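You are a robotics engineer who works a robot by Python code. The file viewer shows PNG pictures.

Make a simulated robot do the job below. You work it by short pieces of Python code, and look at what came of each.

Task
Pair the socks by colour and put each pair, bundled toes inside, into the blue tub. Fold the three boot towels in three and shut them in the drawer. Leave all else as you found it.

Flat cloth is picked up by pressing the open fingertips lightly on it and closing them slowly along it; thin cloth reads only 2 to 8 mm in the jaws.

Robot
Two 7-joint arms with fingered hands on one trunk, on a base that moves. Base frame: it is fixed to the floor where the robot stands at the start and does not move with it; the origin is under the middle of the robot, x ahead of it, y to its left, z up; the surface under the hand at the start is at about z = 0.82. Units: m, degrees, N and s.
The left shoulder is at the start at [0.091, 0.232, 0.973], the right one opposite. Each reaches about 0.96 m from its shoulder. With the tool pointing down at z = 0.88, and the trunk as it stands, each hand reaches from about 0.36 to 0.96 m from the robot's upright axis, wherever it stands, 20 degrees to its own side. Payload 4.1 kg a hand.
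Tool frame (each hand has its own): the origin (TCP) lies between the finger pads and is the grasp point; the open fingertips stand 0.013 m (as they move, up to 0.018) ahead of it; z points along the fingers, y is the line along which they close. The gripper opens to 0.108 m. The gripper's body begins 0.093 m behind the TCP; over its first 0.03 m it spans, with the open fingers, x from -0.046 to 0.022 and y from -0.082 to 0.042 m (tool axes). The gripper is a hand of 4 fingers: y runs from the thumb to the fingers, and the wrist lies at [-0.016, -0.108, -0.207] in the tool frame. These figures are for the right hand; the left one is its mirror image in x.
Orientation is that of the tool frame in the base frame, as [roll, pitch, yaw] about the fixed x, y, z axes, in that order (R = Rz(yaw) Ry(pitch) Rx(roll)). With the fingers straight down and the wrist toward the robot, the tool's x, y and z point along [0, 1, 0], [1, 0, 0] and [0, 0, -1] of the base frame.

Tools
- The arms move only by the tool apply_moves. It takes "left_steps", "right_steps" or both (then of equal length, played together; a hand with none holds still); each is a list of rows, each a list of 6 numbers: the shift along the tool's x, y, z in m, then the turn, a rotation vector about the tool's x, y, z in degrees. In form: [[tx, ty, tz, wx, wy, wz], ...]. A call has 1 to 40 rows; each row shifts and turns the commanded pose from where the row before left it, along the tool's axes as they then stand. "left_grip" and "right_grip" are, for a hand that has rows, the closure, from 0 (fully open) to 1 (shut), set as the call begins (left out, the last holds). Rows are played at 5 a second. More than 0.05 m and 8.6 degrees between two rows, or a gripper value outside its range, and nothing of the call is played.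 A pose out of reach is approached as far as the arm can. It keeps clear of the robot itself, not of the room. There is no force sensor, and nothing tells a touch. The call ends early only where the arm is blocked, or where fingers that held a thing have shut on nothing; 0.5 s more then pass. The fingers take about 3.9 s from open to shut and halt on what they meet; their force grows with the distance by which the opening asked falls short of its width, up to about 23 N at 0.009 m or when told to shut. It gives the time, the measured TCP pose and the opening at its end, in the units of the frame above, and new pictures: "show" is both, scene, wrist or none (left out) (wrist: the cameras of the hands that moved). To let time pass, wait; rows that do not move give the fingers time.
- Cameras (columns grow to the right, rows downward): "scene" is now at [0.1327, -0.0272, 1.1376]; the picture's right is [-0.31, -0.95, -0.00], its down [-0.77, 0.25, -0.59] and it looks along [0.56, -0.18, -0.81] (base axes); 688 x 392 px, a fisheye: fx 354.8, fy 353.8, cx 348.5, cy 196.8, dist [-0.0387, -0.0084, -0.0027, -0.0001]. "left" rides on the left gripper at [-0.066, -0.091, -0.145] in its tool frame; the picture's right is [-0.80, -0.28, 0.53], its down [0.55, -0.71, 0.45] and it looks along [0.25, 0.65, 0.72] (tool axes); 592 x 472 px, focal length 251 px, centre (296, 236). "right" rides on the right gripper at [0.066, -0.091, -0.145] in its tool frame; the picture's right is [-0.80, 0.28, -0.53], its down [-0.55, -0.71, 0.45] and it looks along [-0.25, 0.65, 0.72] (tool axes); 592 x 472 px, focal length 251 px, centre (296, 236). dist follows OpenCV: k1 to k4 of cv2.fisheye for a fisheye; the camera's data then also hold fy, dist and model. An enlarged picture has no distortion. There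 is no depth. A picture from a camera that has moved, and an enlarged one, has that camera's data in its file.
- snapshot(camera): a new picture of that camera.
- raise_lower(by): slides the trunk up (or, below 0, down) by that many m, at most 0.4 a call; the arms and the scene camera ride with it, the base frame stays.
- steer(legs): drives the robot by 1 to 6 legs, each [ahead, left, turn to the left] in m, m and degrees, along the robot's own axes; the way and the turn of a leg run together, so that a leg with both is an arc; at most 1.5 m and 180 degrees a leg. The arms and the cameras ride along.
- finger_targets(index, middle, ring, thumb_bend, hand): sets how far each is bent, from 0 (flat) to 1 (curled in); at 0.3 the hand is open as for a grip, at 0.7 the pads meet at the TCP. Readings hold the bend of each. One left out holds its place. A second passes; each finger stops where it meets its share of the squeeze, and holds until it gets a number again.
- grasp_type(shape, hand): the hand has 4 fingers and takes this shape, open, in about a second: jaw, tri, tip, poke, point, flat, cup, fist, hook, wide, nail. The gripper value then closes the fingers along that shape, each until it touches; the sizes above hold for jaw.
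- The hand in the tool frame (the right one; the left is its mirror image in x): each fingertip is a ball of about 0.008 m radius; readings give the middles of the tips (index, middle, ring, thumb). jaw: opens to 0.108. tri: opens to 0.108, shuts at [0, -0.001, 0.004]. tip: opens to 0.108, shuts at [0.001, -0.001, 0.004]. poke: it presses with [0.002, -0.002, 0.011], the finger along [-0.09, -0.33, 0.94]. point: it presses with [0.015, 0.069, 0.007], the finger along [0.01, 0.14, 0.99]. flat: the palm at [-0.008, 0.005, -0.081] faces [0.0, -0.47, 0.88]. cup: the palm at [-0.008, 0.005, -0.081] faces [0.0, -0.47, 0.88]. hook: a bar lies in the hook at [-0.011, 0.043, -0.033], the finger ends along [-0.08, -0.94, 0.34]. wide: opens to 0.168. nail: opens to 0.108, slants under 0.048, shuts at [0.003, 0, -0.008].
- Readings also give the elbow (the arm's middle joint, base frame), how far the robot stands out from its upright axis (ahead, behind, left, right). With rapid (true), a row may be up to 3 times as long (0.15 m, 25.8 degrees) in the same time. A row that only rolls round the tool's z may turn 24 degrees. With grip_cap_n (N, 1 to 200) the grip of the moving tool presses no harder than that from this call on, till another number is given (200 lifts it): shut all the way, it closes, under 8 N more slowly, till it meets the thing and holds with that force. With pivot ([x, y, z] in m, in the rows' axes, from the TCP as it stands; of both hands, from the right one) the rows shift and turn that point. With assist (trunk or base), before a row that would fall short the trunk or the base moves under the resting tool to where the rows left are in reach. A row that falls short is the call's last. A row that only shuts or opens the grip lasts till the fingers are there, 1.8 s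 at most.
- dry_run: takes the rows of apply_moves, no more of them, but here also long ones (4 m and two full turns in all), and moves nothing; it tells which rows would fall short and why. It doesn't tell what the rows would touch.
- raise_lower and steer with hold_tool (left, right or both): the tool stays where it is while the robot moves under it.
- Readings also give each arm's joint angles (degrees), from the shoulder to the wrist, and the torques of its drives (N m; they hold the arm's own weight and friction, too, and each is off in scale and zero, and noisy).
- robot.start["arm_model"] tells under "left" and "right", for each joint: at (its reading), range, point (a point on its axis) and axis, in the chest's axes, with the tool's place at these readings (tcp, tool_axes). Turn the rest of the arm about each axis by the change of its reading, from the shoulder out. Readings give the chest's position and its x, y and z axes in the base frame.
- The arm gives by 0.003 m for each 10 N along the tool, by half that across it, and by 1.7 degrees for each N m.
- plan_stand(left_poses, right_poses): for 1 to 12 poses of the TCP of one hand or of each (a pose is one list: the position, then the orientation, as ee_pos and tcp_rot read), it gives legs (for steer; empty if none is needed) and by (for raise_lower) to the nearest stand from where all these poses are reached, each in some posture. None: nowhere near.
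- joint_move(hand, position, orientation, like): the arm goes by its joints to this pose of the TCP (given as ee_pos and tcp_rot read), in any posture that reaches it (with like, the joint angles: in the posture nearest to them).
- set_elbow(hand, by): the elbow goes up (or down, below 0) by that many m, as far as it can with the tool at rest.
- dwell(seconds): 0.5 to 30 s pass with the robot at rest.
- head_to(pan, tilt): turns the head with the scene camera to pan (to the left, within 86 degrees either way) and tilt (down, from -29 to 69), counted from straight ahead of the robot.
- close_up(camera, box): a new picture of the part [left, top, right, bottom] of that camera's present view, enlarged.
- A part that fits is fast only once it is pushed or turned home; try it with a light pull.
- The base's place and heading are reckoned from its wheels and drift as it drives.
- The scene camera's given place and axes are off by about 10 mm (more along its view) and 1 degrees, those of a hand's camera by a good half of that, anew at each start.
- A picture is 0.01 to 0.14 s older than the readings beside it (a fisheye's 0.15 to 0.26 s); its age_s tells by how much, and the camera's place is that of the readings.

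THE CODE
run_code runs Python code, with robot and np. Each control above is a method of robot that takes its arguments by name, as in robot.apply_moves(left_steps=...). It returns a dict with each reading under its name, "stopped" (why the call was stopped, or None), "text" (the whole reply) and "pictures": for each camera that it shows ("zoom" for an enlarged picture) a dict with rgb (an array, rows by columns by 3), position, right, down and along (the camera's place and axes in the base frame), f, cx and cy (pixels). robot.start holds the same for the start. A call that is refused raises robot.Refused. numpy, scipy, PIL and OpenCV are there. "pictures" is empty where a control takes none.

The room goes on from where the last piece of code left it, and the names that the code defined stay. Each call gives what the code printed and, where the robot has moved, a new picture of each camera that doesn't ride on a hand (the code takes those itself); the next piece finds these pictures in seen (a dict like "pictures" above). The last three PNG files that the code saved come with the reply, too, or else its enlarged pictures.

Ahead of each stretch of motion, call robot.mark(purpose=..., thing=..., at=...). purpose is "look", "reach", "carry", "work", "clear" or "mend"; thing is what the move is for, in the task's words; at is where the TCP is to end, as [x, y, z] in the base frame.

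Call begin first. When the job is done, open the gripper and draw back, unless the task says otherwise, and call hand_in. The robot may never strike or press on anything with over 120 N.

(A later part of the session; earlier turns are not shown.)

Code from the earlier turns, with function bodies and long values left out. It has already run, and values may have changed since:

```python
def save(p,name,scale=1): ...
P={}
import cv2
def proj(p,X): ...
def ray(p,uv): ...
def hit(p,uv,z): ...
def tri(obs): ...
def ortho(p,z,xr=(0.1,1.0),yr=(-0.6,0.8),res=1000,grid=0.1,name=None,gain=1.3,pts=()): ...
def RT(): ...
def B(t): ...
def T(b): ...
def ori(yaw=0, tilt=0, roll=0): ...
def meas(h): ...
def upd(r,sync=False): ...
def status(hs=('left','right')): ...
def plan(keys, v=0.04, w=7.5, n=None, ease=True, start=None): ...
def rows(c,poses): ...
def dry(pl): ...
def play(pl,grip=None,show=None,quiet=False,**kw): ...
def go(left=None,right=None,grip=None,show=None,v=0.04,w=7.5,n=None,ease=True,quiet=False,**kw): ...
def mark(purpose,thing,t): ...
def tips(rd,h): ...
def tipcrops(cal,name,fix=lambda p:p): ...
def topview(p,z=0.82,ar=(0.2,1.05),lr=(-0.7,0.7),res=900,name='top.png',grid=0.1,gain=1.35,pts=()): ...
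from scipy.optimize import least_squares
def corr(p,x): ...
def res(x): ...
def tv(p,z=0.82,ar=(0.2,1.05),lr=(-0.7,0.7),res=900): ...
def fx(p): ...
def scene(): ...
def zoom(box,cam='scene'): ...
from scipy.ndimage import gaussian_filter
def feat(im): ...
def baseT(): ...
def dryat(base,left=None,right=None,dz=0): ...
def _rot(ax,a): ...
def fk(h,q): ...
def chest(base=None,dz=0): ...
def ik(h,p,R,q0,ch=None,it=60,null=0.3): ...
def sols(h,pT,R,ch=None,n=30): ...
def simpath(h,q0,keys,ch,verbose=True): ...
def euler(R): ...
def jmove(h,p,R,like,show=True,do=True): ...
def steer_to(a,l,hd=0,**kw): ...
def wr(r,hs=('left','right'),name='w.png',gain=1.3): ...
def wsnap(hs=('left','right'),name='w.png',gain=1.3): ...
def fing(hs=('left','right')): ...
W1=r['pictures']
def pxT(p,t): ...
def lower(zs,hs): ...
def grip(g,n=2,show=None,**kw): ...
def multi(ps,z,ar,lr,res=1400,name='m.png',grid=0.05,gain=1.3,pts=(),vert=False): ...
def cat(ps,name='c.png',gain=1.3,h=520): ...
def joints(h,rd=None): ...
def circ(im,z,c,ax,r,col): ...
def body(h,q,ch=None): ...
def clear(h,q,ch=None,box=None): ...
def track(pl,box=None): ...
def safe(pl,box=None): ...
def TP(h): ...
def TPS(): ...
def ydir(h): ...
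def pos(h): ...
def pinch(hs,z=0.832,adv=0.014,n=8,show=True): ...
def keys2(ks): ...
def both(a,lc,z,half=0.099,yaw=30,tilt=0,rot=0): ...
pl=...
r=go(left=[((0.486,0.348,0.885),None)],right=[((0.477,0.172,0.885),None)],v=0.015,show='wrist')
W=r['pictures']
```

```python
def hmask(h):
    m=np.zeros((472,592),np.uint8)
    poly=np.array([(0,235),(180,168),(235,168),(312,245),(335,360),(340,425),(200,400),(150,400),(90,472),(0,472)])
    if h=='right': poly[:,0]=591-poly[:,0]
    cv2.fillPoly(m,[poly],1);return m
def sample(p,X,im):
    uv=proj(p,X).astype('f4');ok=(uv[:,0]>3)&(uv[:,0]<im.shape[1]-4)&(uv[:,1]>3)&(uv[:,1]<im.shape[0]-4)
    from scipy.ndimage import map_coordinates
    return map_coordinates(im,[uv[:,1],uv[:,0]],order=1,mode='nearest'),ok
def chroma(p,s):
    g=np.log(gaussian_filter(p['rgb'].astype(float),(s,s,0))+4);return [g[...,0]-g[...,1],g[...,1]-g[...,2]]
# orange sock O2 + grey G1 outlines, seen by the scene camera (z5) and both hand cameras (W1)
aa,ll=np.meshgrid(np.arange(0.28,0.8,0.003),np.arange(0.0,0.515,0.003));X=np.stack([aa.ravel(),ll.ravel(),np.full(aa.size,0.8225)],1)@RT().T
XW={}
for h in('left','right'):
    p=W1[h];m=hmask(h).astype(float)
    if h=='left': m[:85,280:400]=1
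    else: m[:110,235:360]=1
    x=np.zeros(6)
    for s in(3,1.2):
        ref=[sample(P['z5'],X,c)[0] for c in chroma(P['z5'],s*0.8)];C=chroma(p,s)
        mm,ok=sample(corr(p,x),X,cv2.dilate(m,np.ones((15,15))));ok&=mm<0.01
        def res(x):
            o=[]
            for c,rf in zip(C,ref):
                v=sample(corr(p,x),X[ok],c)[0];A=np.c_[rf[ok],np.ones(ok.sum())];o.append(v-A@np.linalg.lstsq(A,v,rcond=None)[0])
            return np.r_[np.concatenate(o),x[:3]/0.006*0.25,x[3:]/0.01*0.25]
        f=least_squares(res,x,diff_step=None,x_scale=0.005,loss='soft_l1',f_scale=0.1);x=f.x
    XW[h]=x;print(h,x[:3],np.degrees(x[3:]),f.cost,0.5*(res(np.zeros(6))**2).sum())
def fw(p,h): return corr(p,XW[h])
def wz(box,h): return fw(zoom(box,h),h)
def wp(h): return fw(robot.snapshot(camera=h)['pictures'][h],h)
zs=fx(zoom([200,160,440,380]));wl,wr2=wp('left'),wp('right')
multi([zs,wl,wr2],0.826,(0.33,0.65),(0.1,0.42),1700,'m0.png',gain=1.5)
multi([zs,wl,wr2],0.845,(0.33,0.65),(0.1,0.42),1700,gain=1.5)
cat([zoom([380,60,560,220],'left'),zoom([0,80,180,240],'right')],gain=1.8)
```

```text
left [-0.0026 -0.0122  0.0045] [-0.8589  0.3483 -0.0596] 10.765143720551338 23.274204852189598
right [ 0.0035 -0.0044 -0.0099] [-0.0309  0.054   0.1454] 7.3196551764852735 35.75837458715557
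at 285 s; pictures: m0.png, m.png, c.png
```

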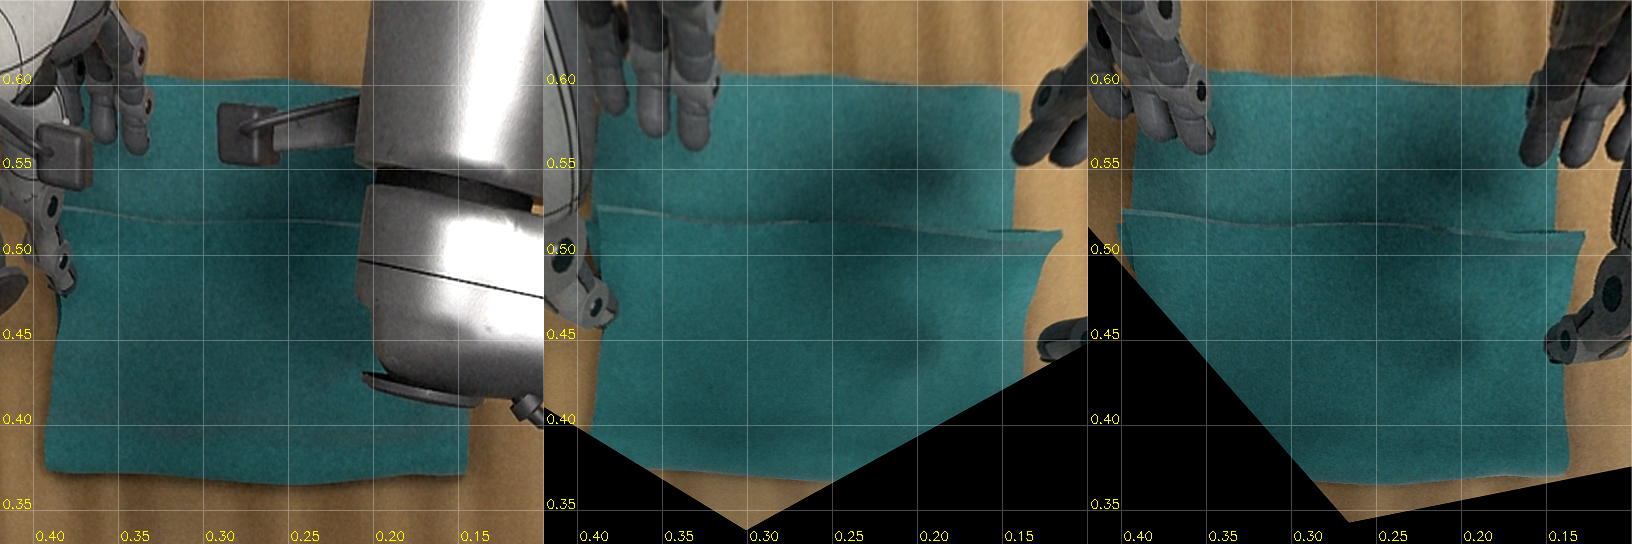

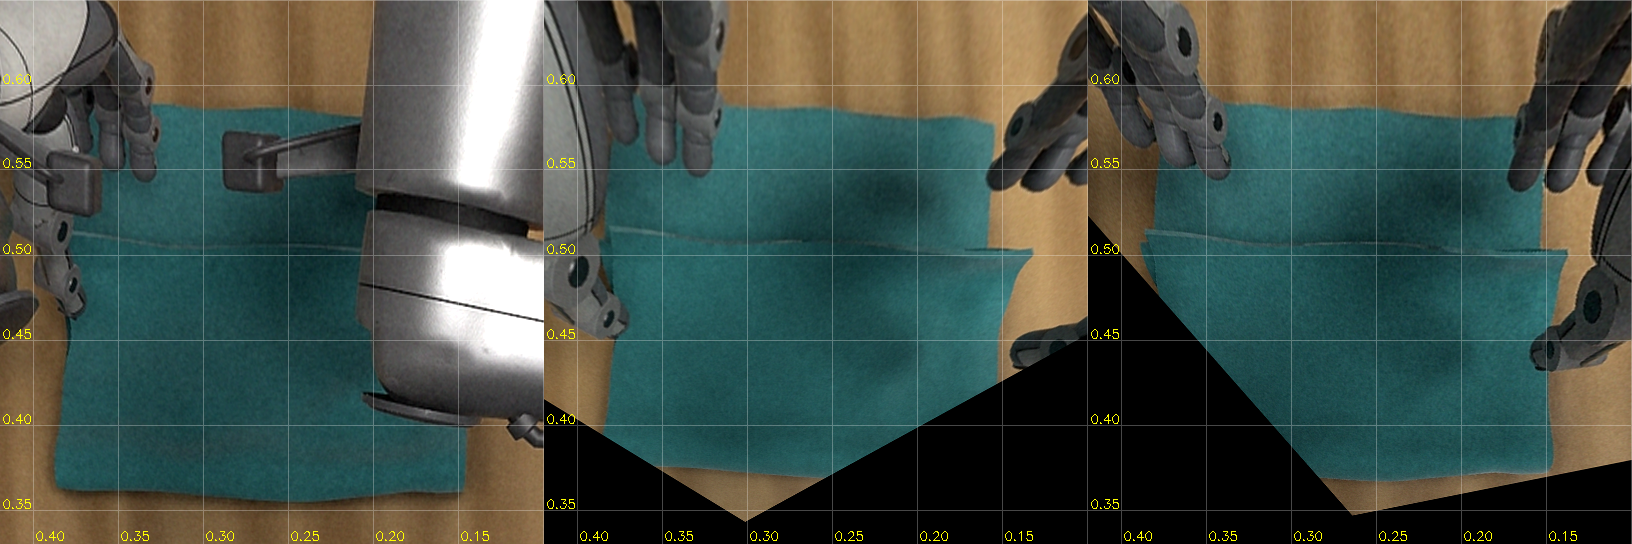

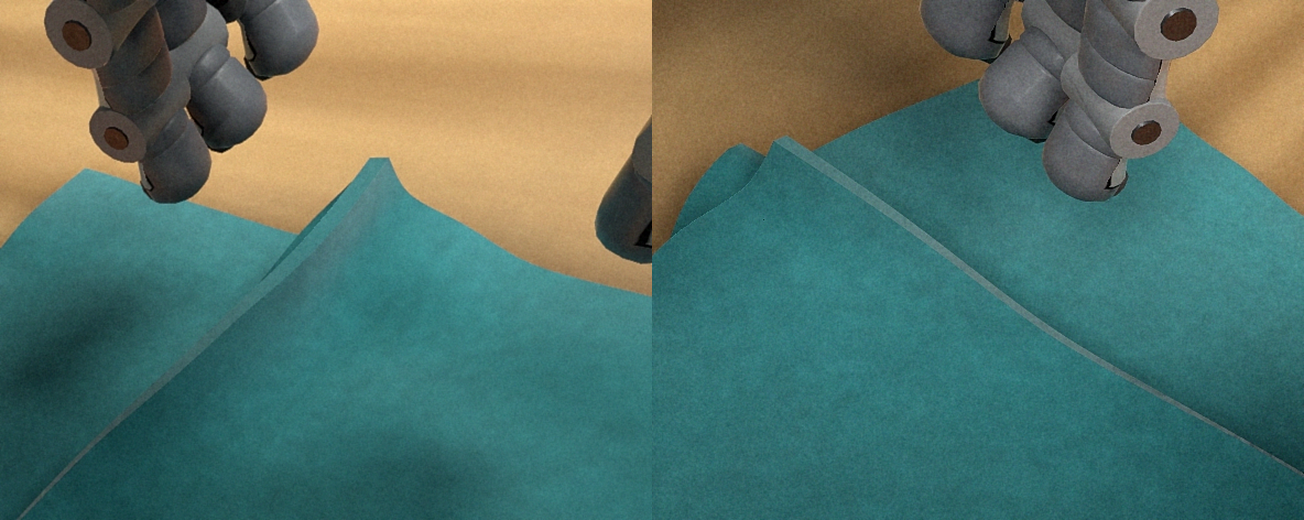

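```python
pl=plan({'left':[((0.45,0.32,0.89),ori(-55,0)),((0.435,0.266,0.868),ori(-92,0))],'right':[((0.55,0.19,0.885),ori(48,0)),((0.563,0.26,0.862),ori(87,0))]},v=0.03)
if safe(pl):
    mark('mend','near flap of the teal towel',(0.38,0.268,0.835))
    play(pl,grip={'left':0.05,'right':0.05},quiet=True)
    go(left=[((0.435,0.266,0.836),None)],right=[((0.563,0.26,0.8325),None)],v=0.014);fing()
    W=wsnap()
    go(left=[((0.405,0.268,0.836),None)],v=0.01)
    multi([fx(zoom([200,160,440,380])),wp('left'),wp('right')],0.826,(0.28,0.65),(0.1,0.42),1700,gain=1.5)
```

```text
track left {'shelf': 0.172, 'wall': 0.374} err 0.0 end q [ 53.  45. -66. 105.  85. -53. -33.]
track right {'shelf': 0.054, 'wall': 0.306} err 0.0 end q [ 69.  20. -73.  64.  97. -49. -40.]
dry: ['every row is in reach'] rows 14
t 289.0 stopped None
  left T [0.4346 0.2664 0.8376] err mm [-0.4  0.4  1.6] deg 0.4 w 0.1023 elbowT [0.23 0.63 1.12] q [49.9, 43.9, -66.4, 102.5, 83.3, -51.3, -35.2]
  right T [0.5631 0.2601 0.8344] err mm [0.1 0.1 1.9] deg 0.4 w 0.1017 elbowT [ 0.32 -0.06  1.14] q [66.1, 17.5, -71.2, 61.1, 94.0, -48.7, -42.5]
  left w 0.1023 bend [0.32, 0.32, 0.32, 0.31] tipz [0.8334 0.8341 0.8368 0.836 ] tool [[-0.0089, 0.0583, 0.0045], [0.0101, 0.0591, 0.0038], [0.027, 0.0594, 0.0012], [0.0074, -0.0589, 0.0013]]
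  right w 0.1017 bend [0.33, 0.32, 0.32, 0.3] tipz [0.8309 0.8307 0.8334 0.8325] tool [[0.0092, 0.0588, 0.0035], [-0.0106, 0.059, 0.0039], [-0.028, 0.0592, 0.0013], [-0.0078, -0.0585, 0.0019]]
t 290.4 stopped None
  left T [0.4056 0.2675 0.8374] err mm [ 0.6 -0.5  1.4] deg 0.5 w 0.103 elbowT [0.22 0.65 1.12] q [48.4, 46.4, -68.0, 108.6, 79.3, -49.5, -30.5]
at 290 s; pictures: scene, w.png, m.png
```

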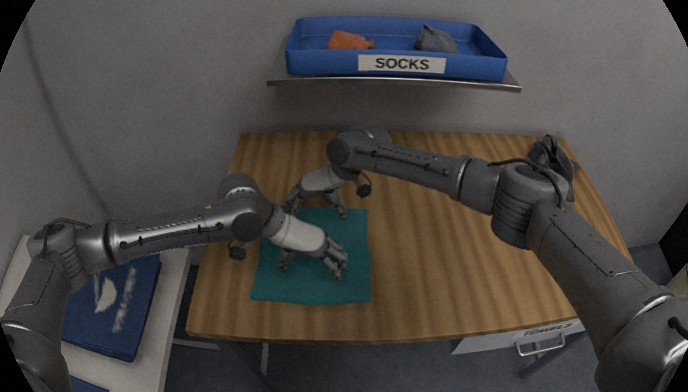

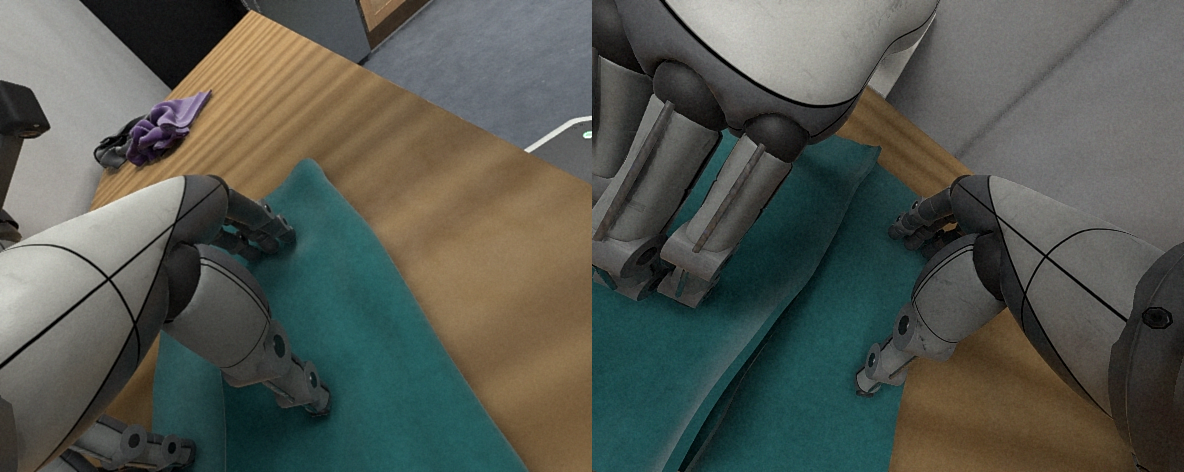

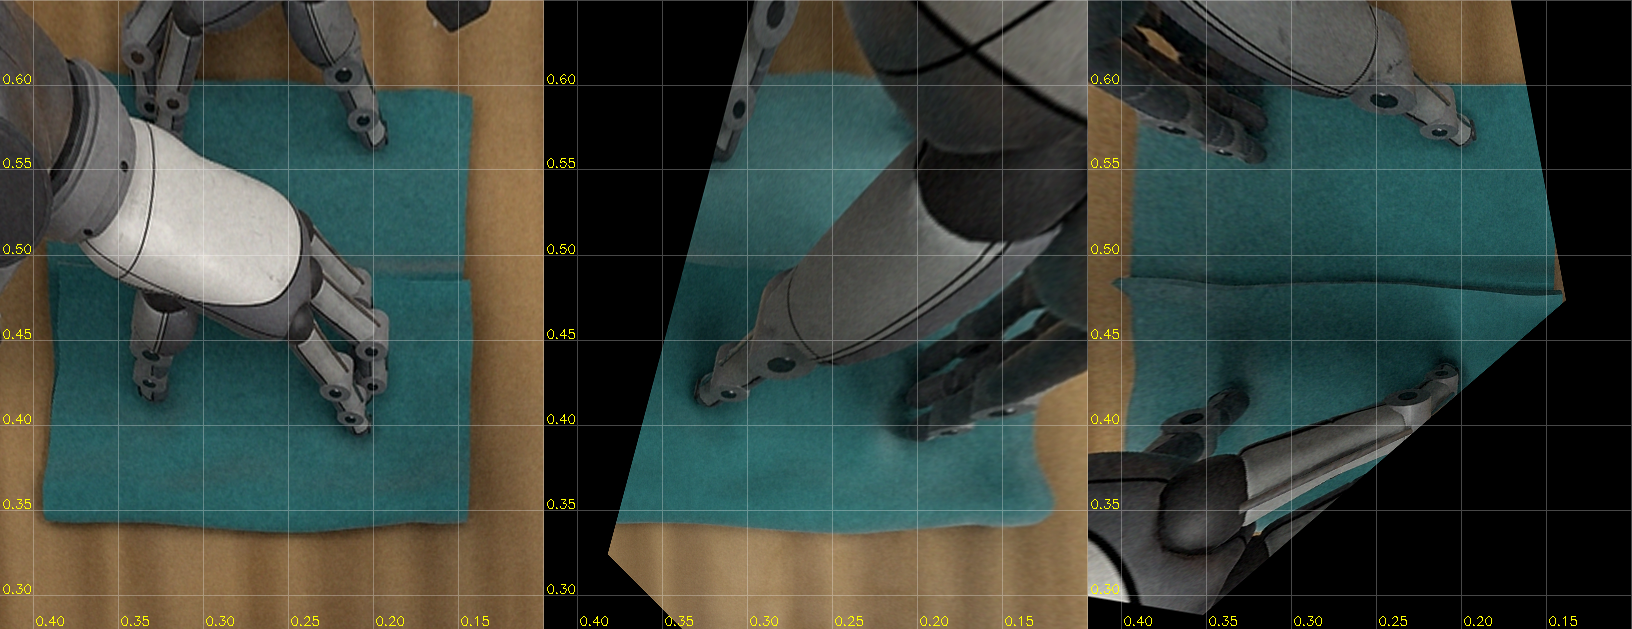

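```python
go(left=[((0.379,0.269,0.836),None)],v=0.008)
multi([fx(zoom([200,160,440,380])),wp('left'),wp('right')],0.826,(0.28,0.65),(0.1,0.42),1700,gain=1.5)
```

```text
t 291.8 stopped None
  left T [0.3803 0.2691 0.8378] err mm [1.3 0.1 1.8] deg 0.6 w 0.1034 elbowT [0.21 0.66 1.11] q [46.3, 48.1, -68.5, 113.5, 75.4, -49.1, -26.8]
at 292 s; pictures: scene, m.png
```

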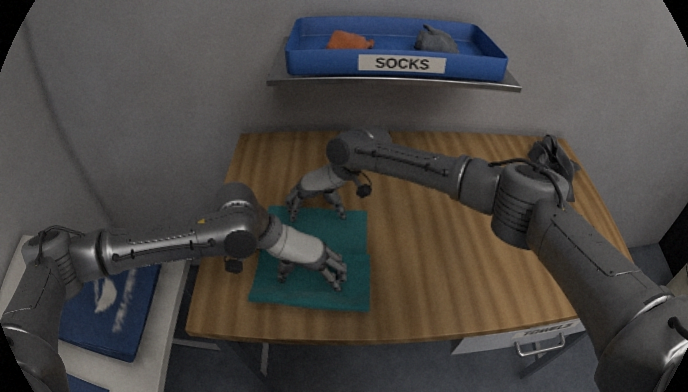

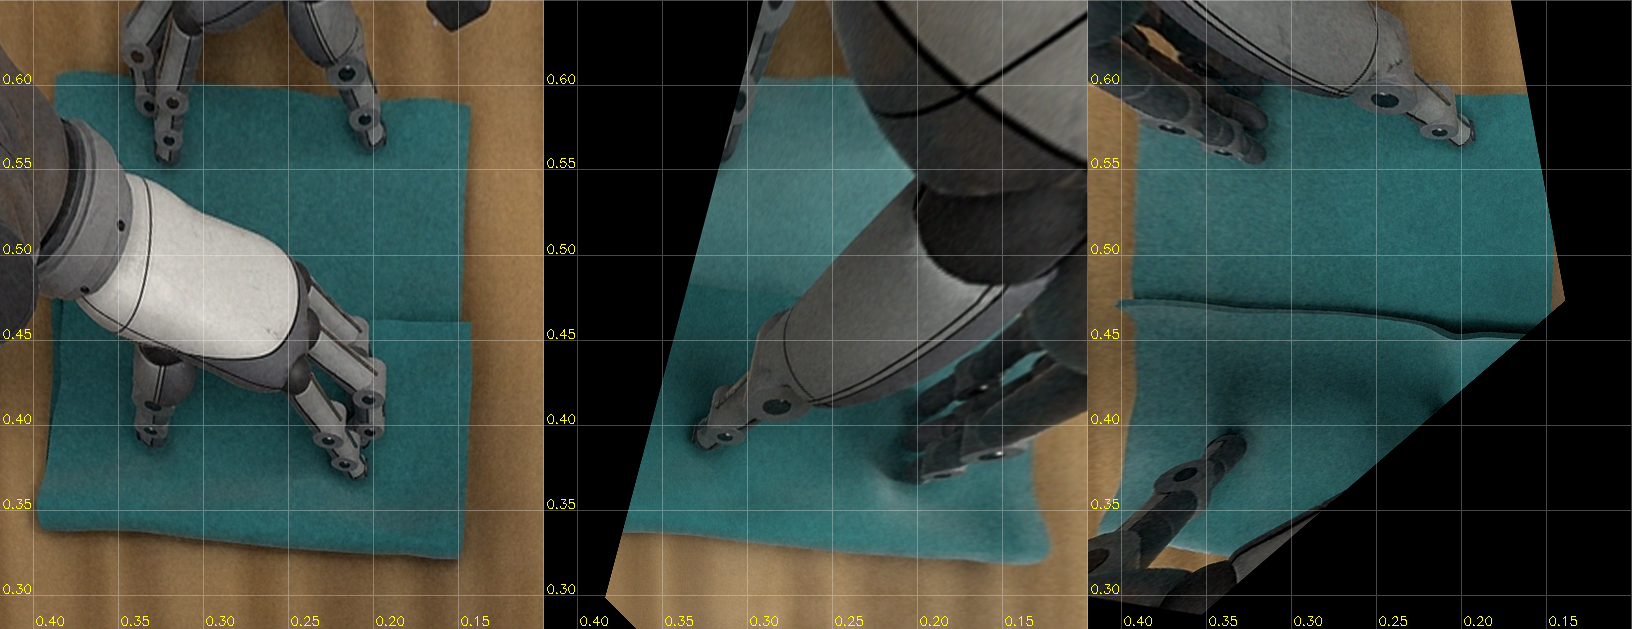

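```python
mark('reach','far corners of the teal towel',(0.594,0.358,0.833))
kL,kR=both(0.586,0.266,0.85,0.092,15,0,-4.5)
pl=plan({'left':[((0.382,0.272,0.862),ori(-90,0)),((0.48,0.335,0.875),ori(-55,0)),kL],'right':[((0.563,0.258,0.86),ori(85,0)),((0.572,0.20,0.87),ori(48,0)),kR]},v=0.03)
if safe(pl):
    play({h:pl[h][:2] for h in pl},quiet=True)
    r=play({h:pl[h][2:] for h in pl},grip={'left':0.62,'right':0.62},show='wrist');wr(r);W=r['pictures']
    multi([fx(zoom([200,160,440,380])),fw(W['left'],'left'),fw(W['right'],'right')],0.825,(0.28,0.65),(0.1,0.42),1700,gain=1.5,pts=TPS())
```

```text
track left {'shelf': 0.13, 'wall': 0.265} err 0.0 end q [ 43.  37. -54.  88.  35. -56.  38.]
track right {'shelf': 0.06, 'wall': 0.28} err 0.0 end q [ 53.  26. -70.  85.  25. -64.  68.]
dry: ['every row is in reach'] rows 13
t 295.3 stopped None
  left T [0.5926 0.3578 0.8502] err mm [-0.6  0.1  0.2] deg 0.2 w 0.0422 elbowT [0.21 0.61 1.07] q [42.5, 37.4, -53.3, 89.3, 34.6, -56.5, 37.2]
  right T [0.5785 0.1741 0.8493] err mm [-0.3 -0.2 -0.7] deg 0.1 w 0.0411 elbowT [ 0.27 -0.14  1.08] q [53.1, 25.7, -69.8, 85.8, 24.1, -65.0, 67.8]
at 295 s; pictures: scene, w.png, m.png
```

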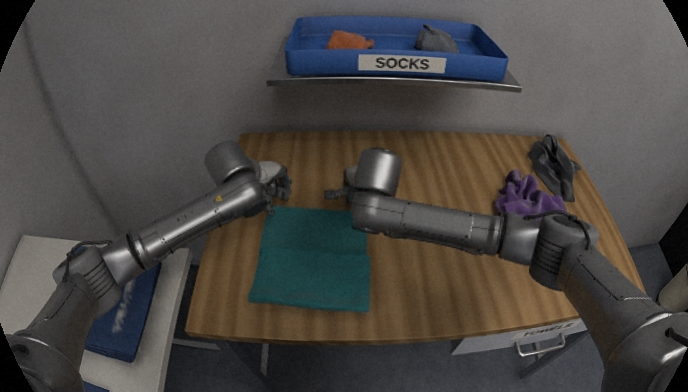

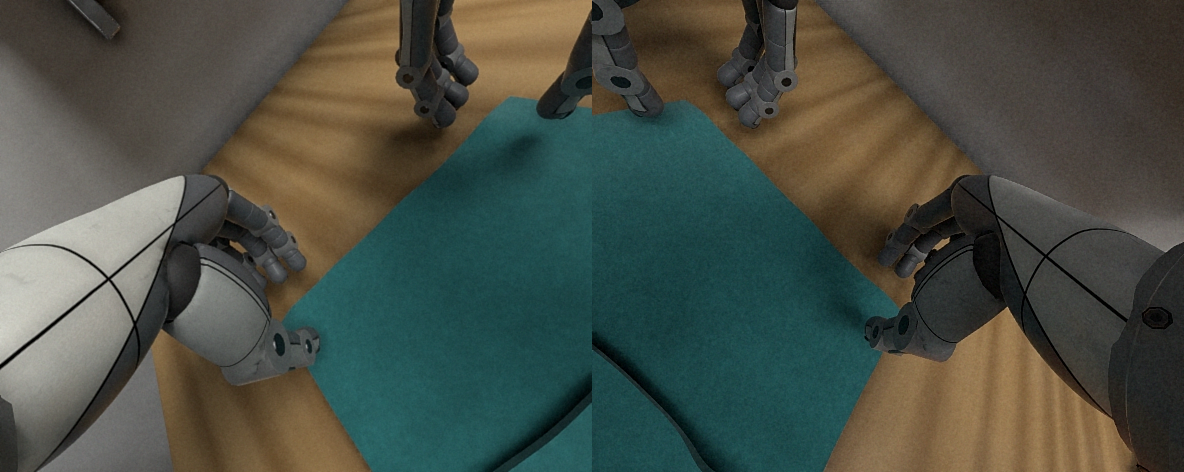

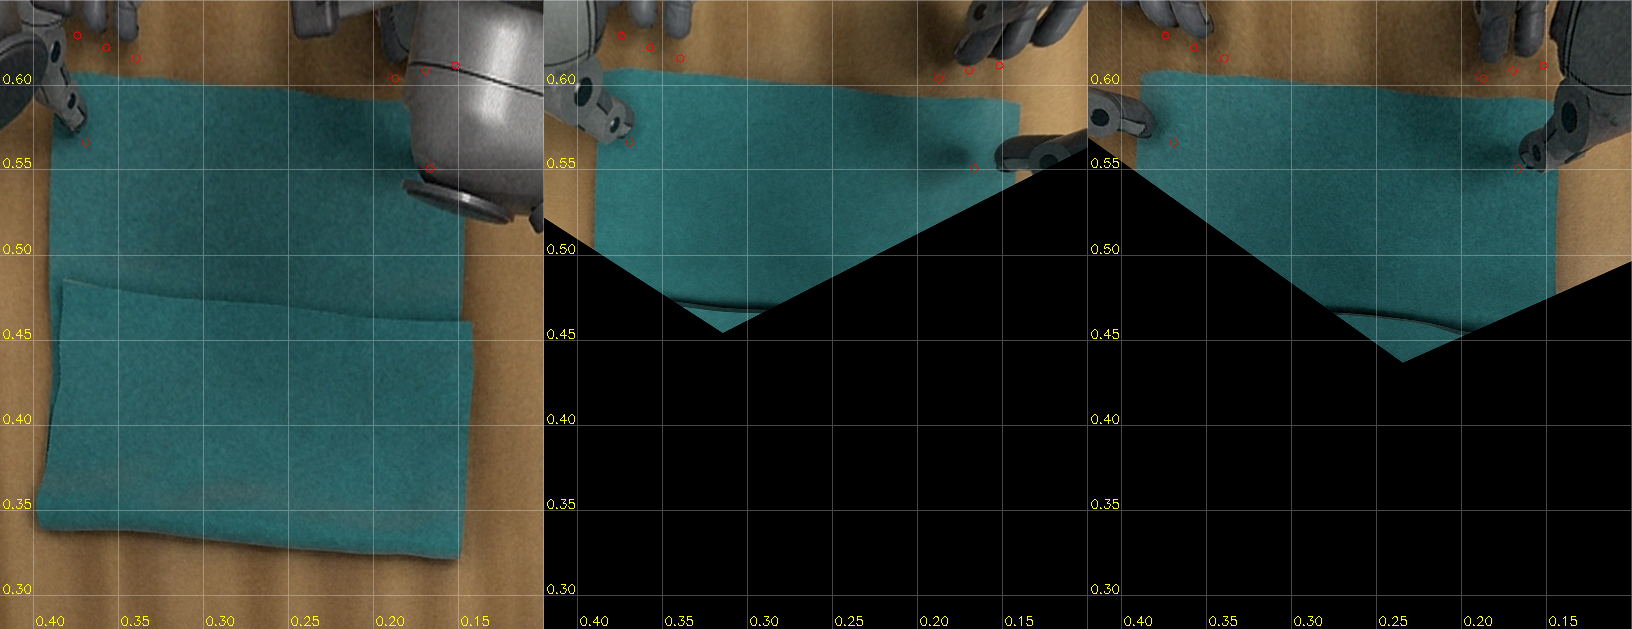

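```python
pinch(('left','right'),z=0.8315,adv=-0.012)
cat([zoom([200,160,460,420],'left'),zoom([150,160,410,420],'right')],'c0.png',gain=1.5)
pl=plan(keys2([both(0.555,0.267,0.875,0.094,15,4,-4.5),both(0.51,0.268,0.915,0.094,18,8,-4.5),both(0.465,0.27,0.922,0.094,20,12,-4.5)]),v=0.02)
if safe(pl):
    mark('work','fold the far third of the teal towel',(0.39,0.367,0.852))
    r=play(pl,show='wrist');wr(r);fing()
```

```text
left press err [-0.5  0.2  2.5]
right press err [ 0.2 -0.2  2.9]
t 298.2 stopped None
  left T [0.5829 0.361  0.8357] err mm [ 1.  -0.7  4.2] deg 0.3 w 0.0 elbowT [0.2  0.61 1.06] q [40.6, 37.3, -53.5, 89.3, 32.9, -55.1, 37.2]
  right T [0.5677 0.1724 0.8355] err mm [0.7 0.3 4. ] deg 0.3 w 0.0 elbowT [ 0.27 -0.14  1.07] q [51.9, 25.9, -71.2, 86.0, 22.8, -64.0, 69.1]
  left w 0.0 bend [0.68, 0.7, 0.72, 0.7] tipz [0.8308 0.8292 0.8359 0.8314] tool [[-0.0085, 0.006, 0.0049], [0.0103, 0.0039, 0.0065], [0.0267, 0.0002, -0.0002], [0.0002, -0.013, 0.0043]]
  right w 0.0 bend [0.7, 0.71, 0.71, 0.69] tipz [0.8314 0.8312 0.8357 0.8309] tool [[0.0084, 0.001, 0.0041], [-0.0101, 0.0026, 0.0043], [-0.0277, 0.0011, -0.0002], [0.0004, -0.0154, 0.0046]]
track left {'shelf': 0.13, 'wall': 0.28} err 0.0 end q [ 28.  49. -50. 121.  17. -61.  45.]
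track right {'shelf': 0.139, 'wall': 0.295} err 0.0 end q [ 47.  33. -74. 117.   6. -81.  76.]
dry: ['every row is in reach'] rows 9
t 300.9 stopped None
  left T [0.4717 0.3635 0.9218] err mm [-0.6 -0.2 -0.2] deg 0.5 w 0.0 elbowT [0.12 0.68 1.06] q [28.0, 49.0, -49.7, 122.1, 17.0, -61.2, 45.8]
  right T [0.4573 0.1767 0.9214] err mm [-0.4  0.4 -0.6] deg 0.4 w 0.0 elbowT [ 0.24 -0.19  1.07] q [47.7, 33.0, -74.5, 117.2, 5.4, -82.7, 76.2]
  left w 0.0 bend [0.68, 0.7, 0.72, 0.7] tipz [0.9178 0.9184 0.9237 0.9162] tool [[-0.0082, 0.007, 0.0049], [0.008, 0.0055, 0.0051], [0.0267, 0.0002, -0.0002], [-0.0011, -0.0078, 0.0041]]
  right w 0.0 bend [0.69, 0.71, 0.72, 0.69] tipz [0.9163 0.9177 0.9239 0.9152] tool [[0.0098, 0.0035, 0.0052], [-0.01, 0.0037, 0.0053], [-0.0277, 0.0011, -0.0002], [0.0003, -0.0117, 0.004]]
at 301 s; pictures: scene, c0.png, w.png
```

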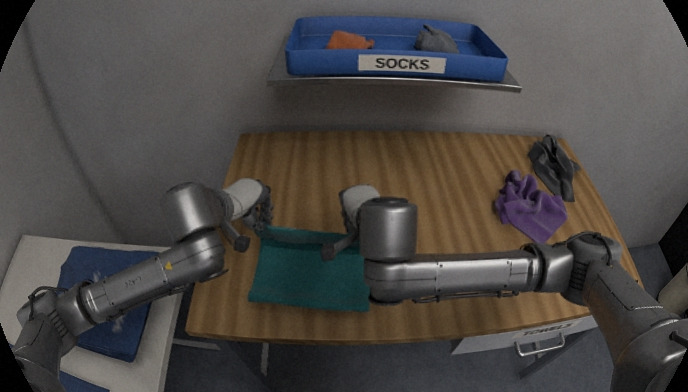

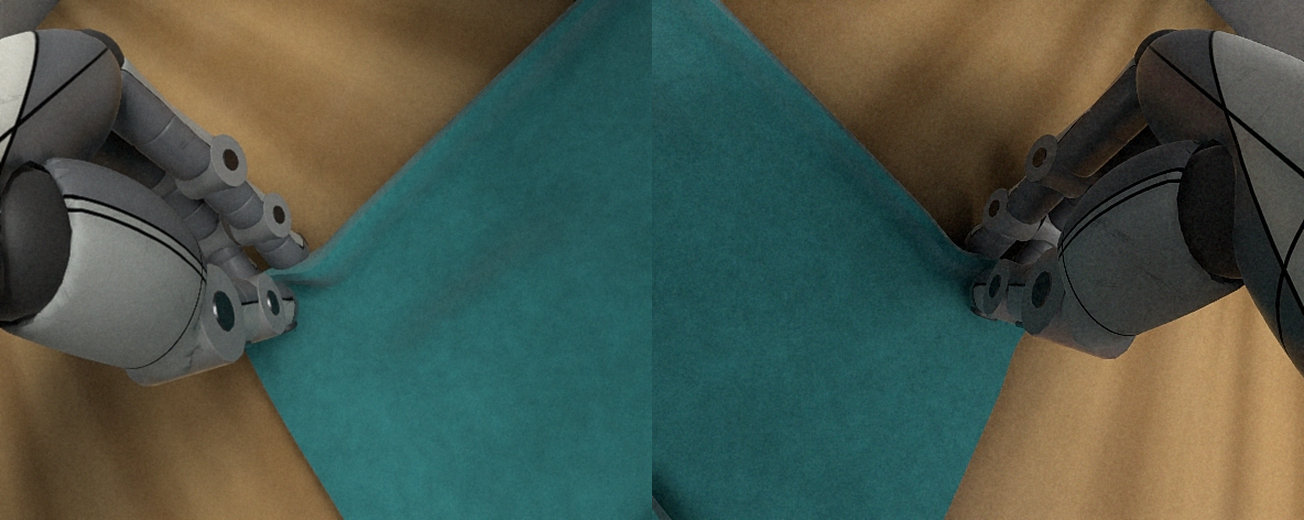

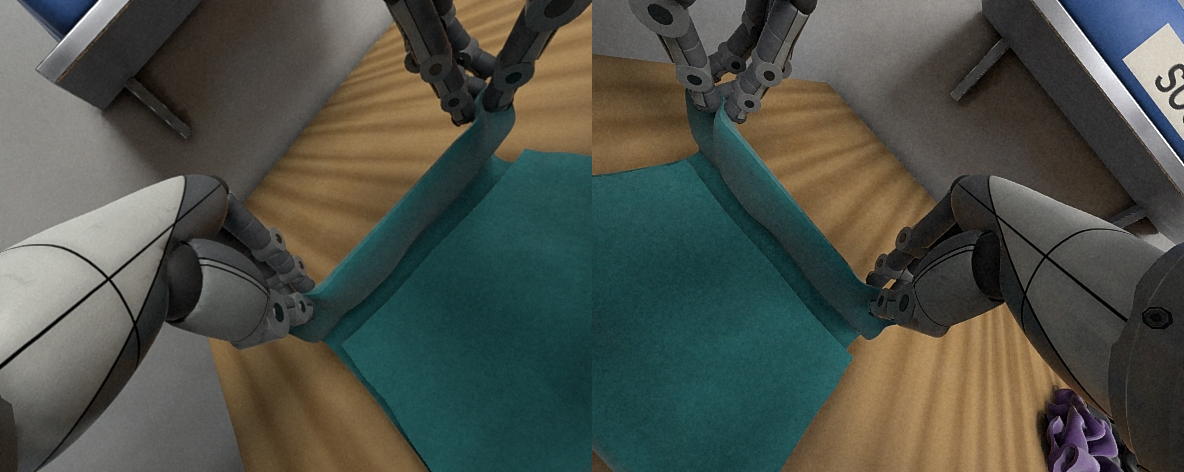

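```python
pl=plan(keys2([both(0.42,0.271,0.902,0.094,22,15,-4.5),both(0.384,0.272,0.853,0.094,24,18,-4.5)]),v=0.02)
if safe(pl):
    r=play(pl,show='wrist');wr(r);fing();W=r['pictures']
    multi([fx(zoom([200,160,440,380])),fw(W['left'],'left'),fw(W['right'],'right')],0.835,(0.28,0.55),(0.1,0.42),1700,gain=1.5)
```

```text
track left {'shelf': 0.188, 'wall': 0.405} err 0.0 end q [ 11.  48. -52. 124.  -5. -50.  46.]
track right {'shelf': 0.201, 'wall': 0.42} err 0.0 end q [ 38.  32. -85. 118. -15. -81.  80.]
dry: ['every row is in reach'] rows 7
t 302.9 stopped None
  left T [0.3905 0.3649 0.8529] err mm [-0.9 -0.8 -0.1] deg 0.2 w 0.0 elbowT [0.02 0.69 1.01] q [10.8, 48.1, -51.8, 124.0, -5.1, -49.8, 45.9]
  right T [0.3754 0.1788 0.8523] err mm [-1.2  0.5 -0.7] deg 0.1 w 0.0 elbowT [ 0.19 -0.2   1.02] q [38.1, 32.4, -85.7, 118.4, -15.4, -81.4, 80.2]
  left w 0.0 bend [0.67, 0.7, 0.72, 0.7] tipz [0.8489 0.8506 0.8565 0.8466] tool [[-0.008, 0.0077, 0.0054], [0.008, 0.0055, 0.0051], [0.0267, 0.0002, -0.0002], [-0.0011, -0.0078, 0.0041]]
  right w 0.0 bend [0.68, 0.71, 0.72, 0.69] tipz [0.8471 0.8495 0.8563 0.8452] tool [[0.0098, 0.0035, 0.0052], [-0.0072, 0.0023, 0.0046], [-0.0277, 0.0011, -0.0002], [0.0003, -0.0117, 0.004]]
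at 303 s; pictures: scene, w.png, m.png
```

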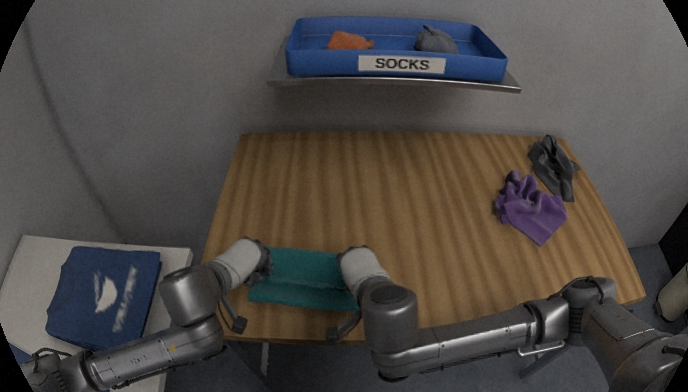

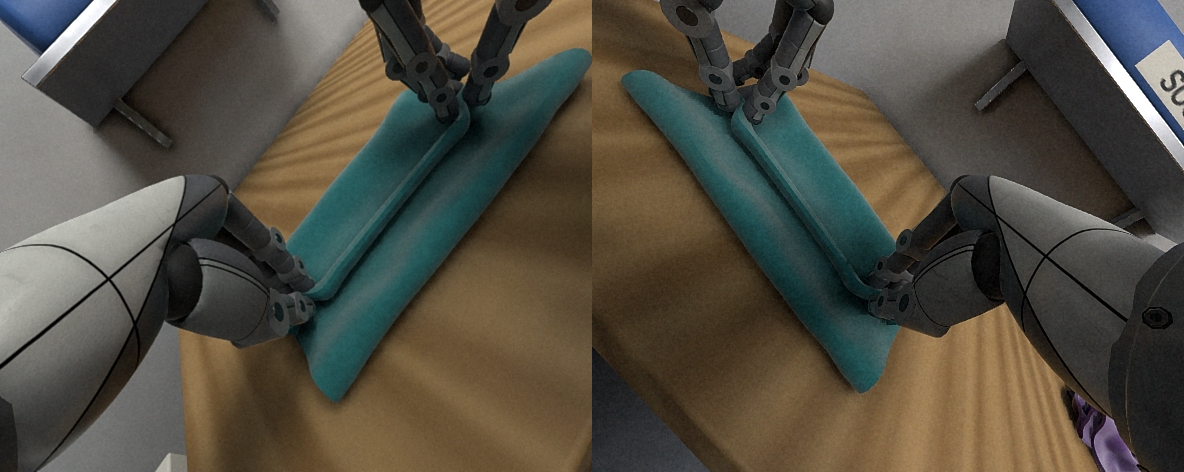

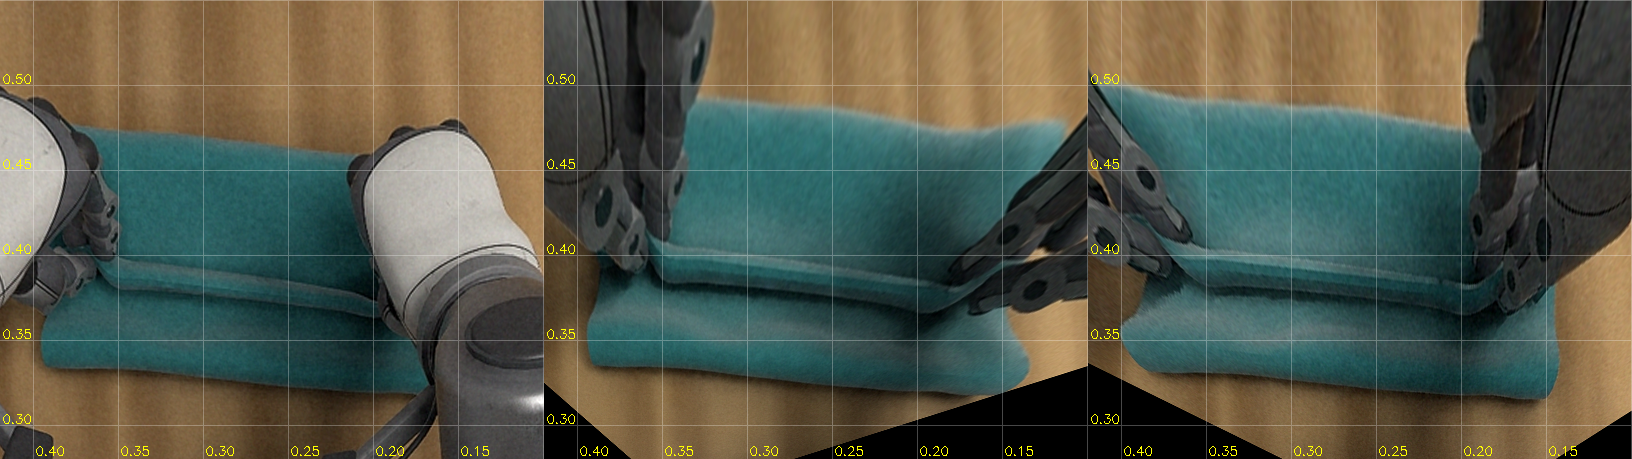

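```python
mark('clear','teal towel',(0.37,0.37,0.95))
pl=plan(keys2([both(0.346,0.275,0.857,0.094,24,10,-4.5)]),n=6,ease=False)
if safe(pl):
    play(pl,grip={'left':0.68,'right':0.68},quiet=True)
    cat([zoom([200,60,592,460],'left'),zoom([0,60,400,460],'right'),zoom([230,210,400,340])],'c0.png',gain=1.5)
    pl=plan({'left':[((0.352,0.37,0.89),ori(-28,6)),((0.42,0.43,0.97),ori(-40,0))],'right':[((0.338,0.178,0.89),ori(20,6)),((0.42,-0.02,0.98),ori(20,0))]},v=0.035)
    if safe(pl):
        r=play(pl,show='wrist');wr(r);W=r['pictures']
        multi([fx(zoom([200,190,440,370])),fw(W['left'],'left'),fw(W['right'],'right')],0.835,(0.28,0.55),(0.1,0.42),1700,gain=1.5)
```

```text
track left {'shelf': 0.292, 'wall': 0.486} err 0.0 end q [ 13.  52. -54. 130.   4. -58.  46.]
track right {'shelf': 0.305, 'wall': 0.5} err 0.0 end q [ 37.  32. -84. 124.  -7. -85.  78.]
dry: ['every row is in reach'] rows 6
track left {'shelf': 0.205, 'wall': 0.439} err 0.0 end q [ 36.  70. -49. 129.  54. -54.  27.]
track right {'shelf': 0.19, 'wall': 0.438} err 0.0 end q [ 42.  67. -59. 134.  36. -66.  62.]
dry: ['every row is in reach'] rows 9
t 307.3 stopped None
  left T [0.4199 0.4295 0.9704] err mm [-0.1 -0.5  0.4] deg 0.2 w 0.0347 elbowT [0.11 0.76 1.18] q [34.7, 69.8, -48.2, 129.7, 53.8, -54.4, 27.7]
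  right T [ 0.4197 -0.02    0.9796] err mm [-0.3  0.  -0.4] deg 0.4 w 0.0343 elbowT [ 0.15 -0.37  1.18] q [41.7, 67.2, -59.6, 135.0, 34.5, -66.7, 62.7]
at 307 s; pictures: scene, c0.png, w.png, m.png
```

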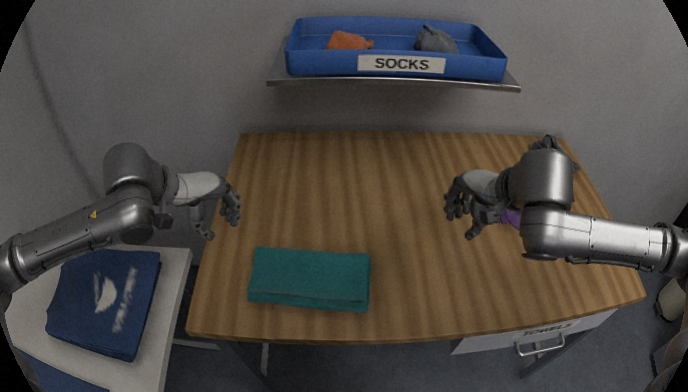

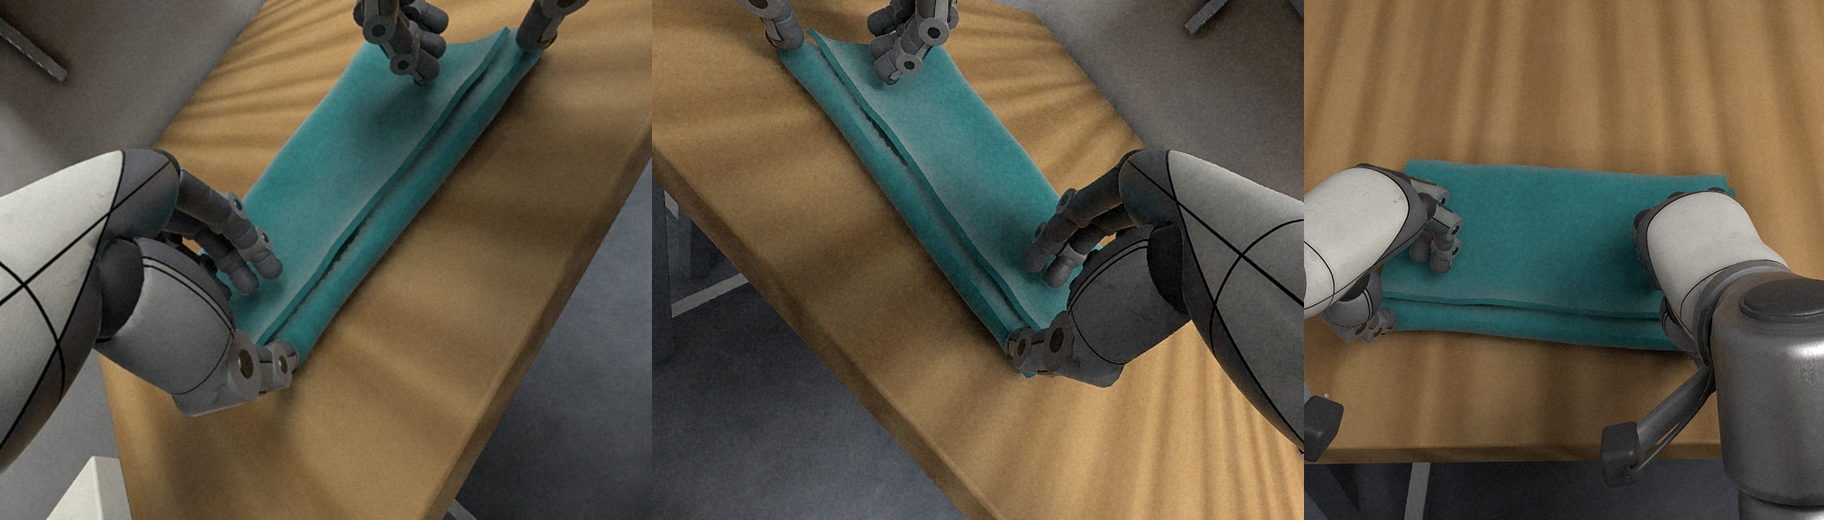

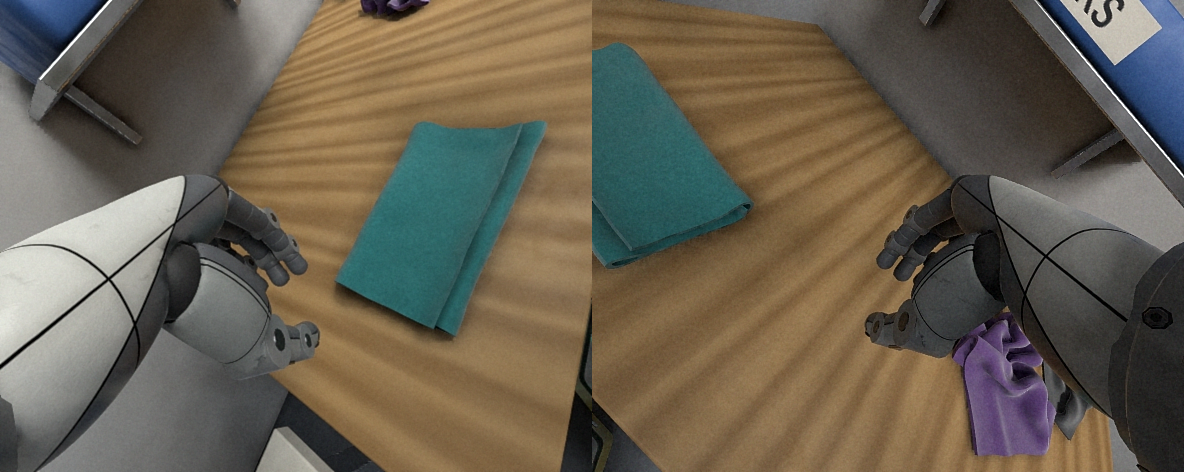

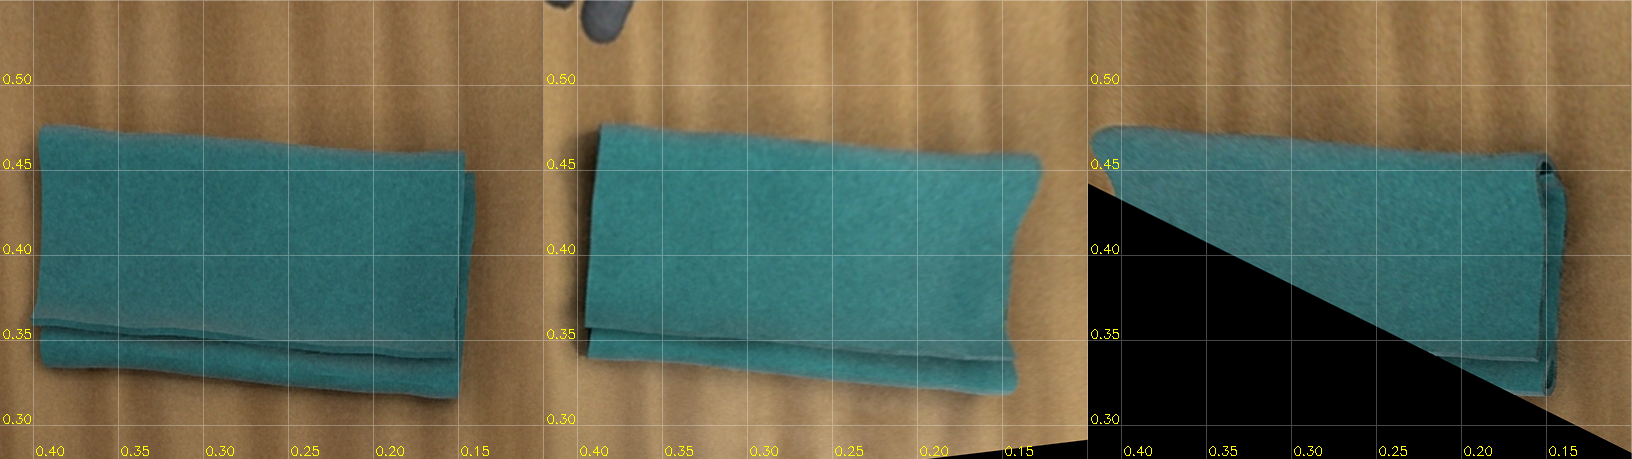

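```python
mark('reach','purple towel',(0.43,0.03,0.97))
steer_to(-0.11,-0.22);status()
zp=fx(zoom([330,150,470,280]));P['zp3']=zp;zr=wz([60,40,360,340],'right');P['zr3']=zr;zl=wz([300,0,592,250],'left');P['zl3']=zl
cat([zp,zr],'c0.png',1.8,688);cat([zl],'c1.png',1.6,600)
multi([zp,zr],0.826,(0.42,0.8),(-0.54,-0.16),2000,gain=1.7)
```

```text
base (array([-0.1093, -0.2246,  0.    ]), np.float64(0.5)) None
t 310.0 stopped None
  left T [0.4406 0.0201 0.97  ] err mm [0. 0. 0.] deg 0.0 w 0.0347 elbowT [0.13 0.35 1.18] q [34.7, 69.8, -48.2, 129.7, 53.8, -54.4, 27.7]
  right T [ 0.4401 -0.429   0.9796] err mm [0. 0. 0.] deg 0.0 w 0.0343 elbowT [ 0.17 -0.78  1.18] q [41.9, 67.1, -59.7, 135.0, 34.6, -67.0, 62.6]
at 310 s; pictures: scene, c0.png, c1.png, m.png
```

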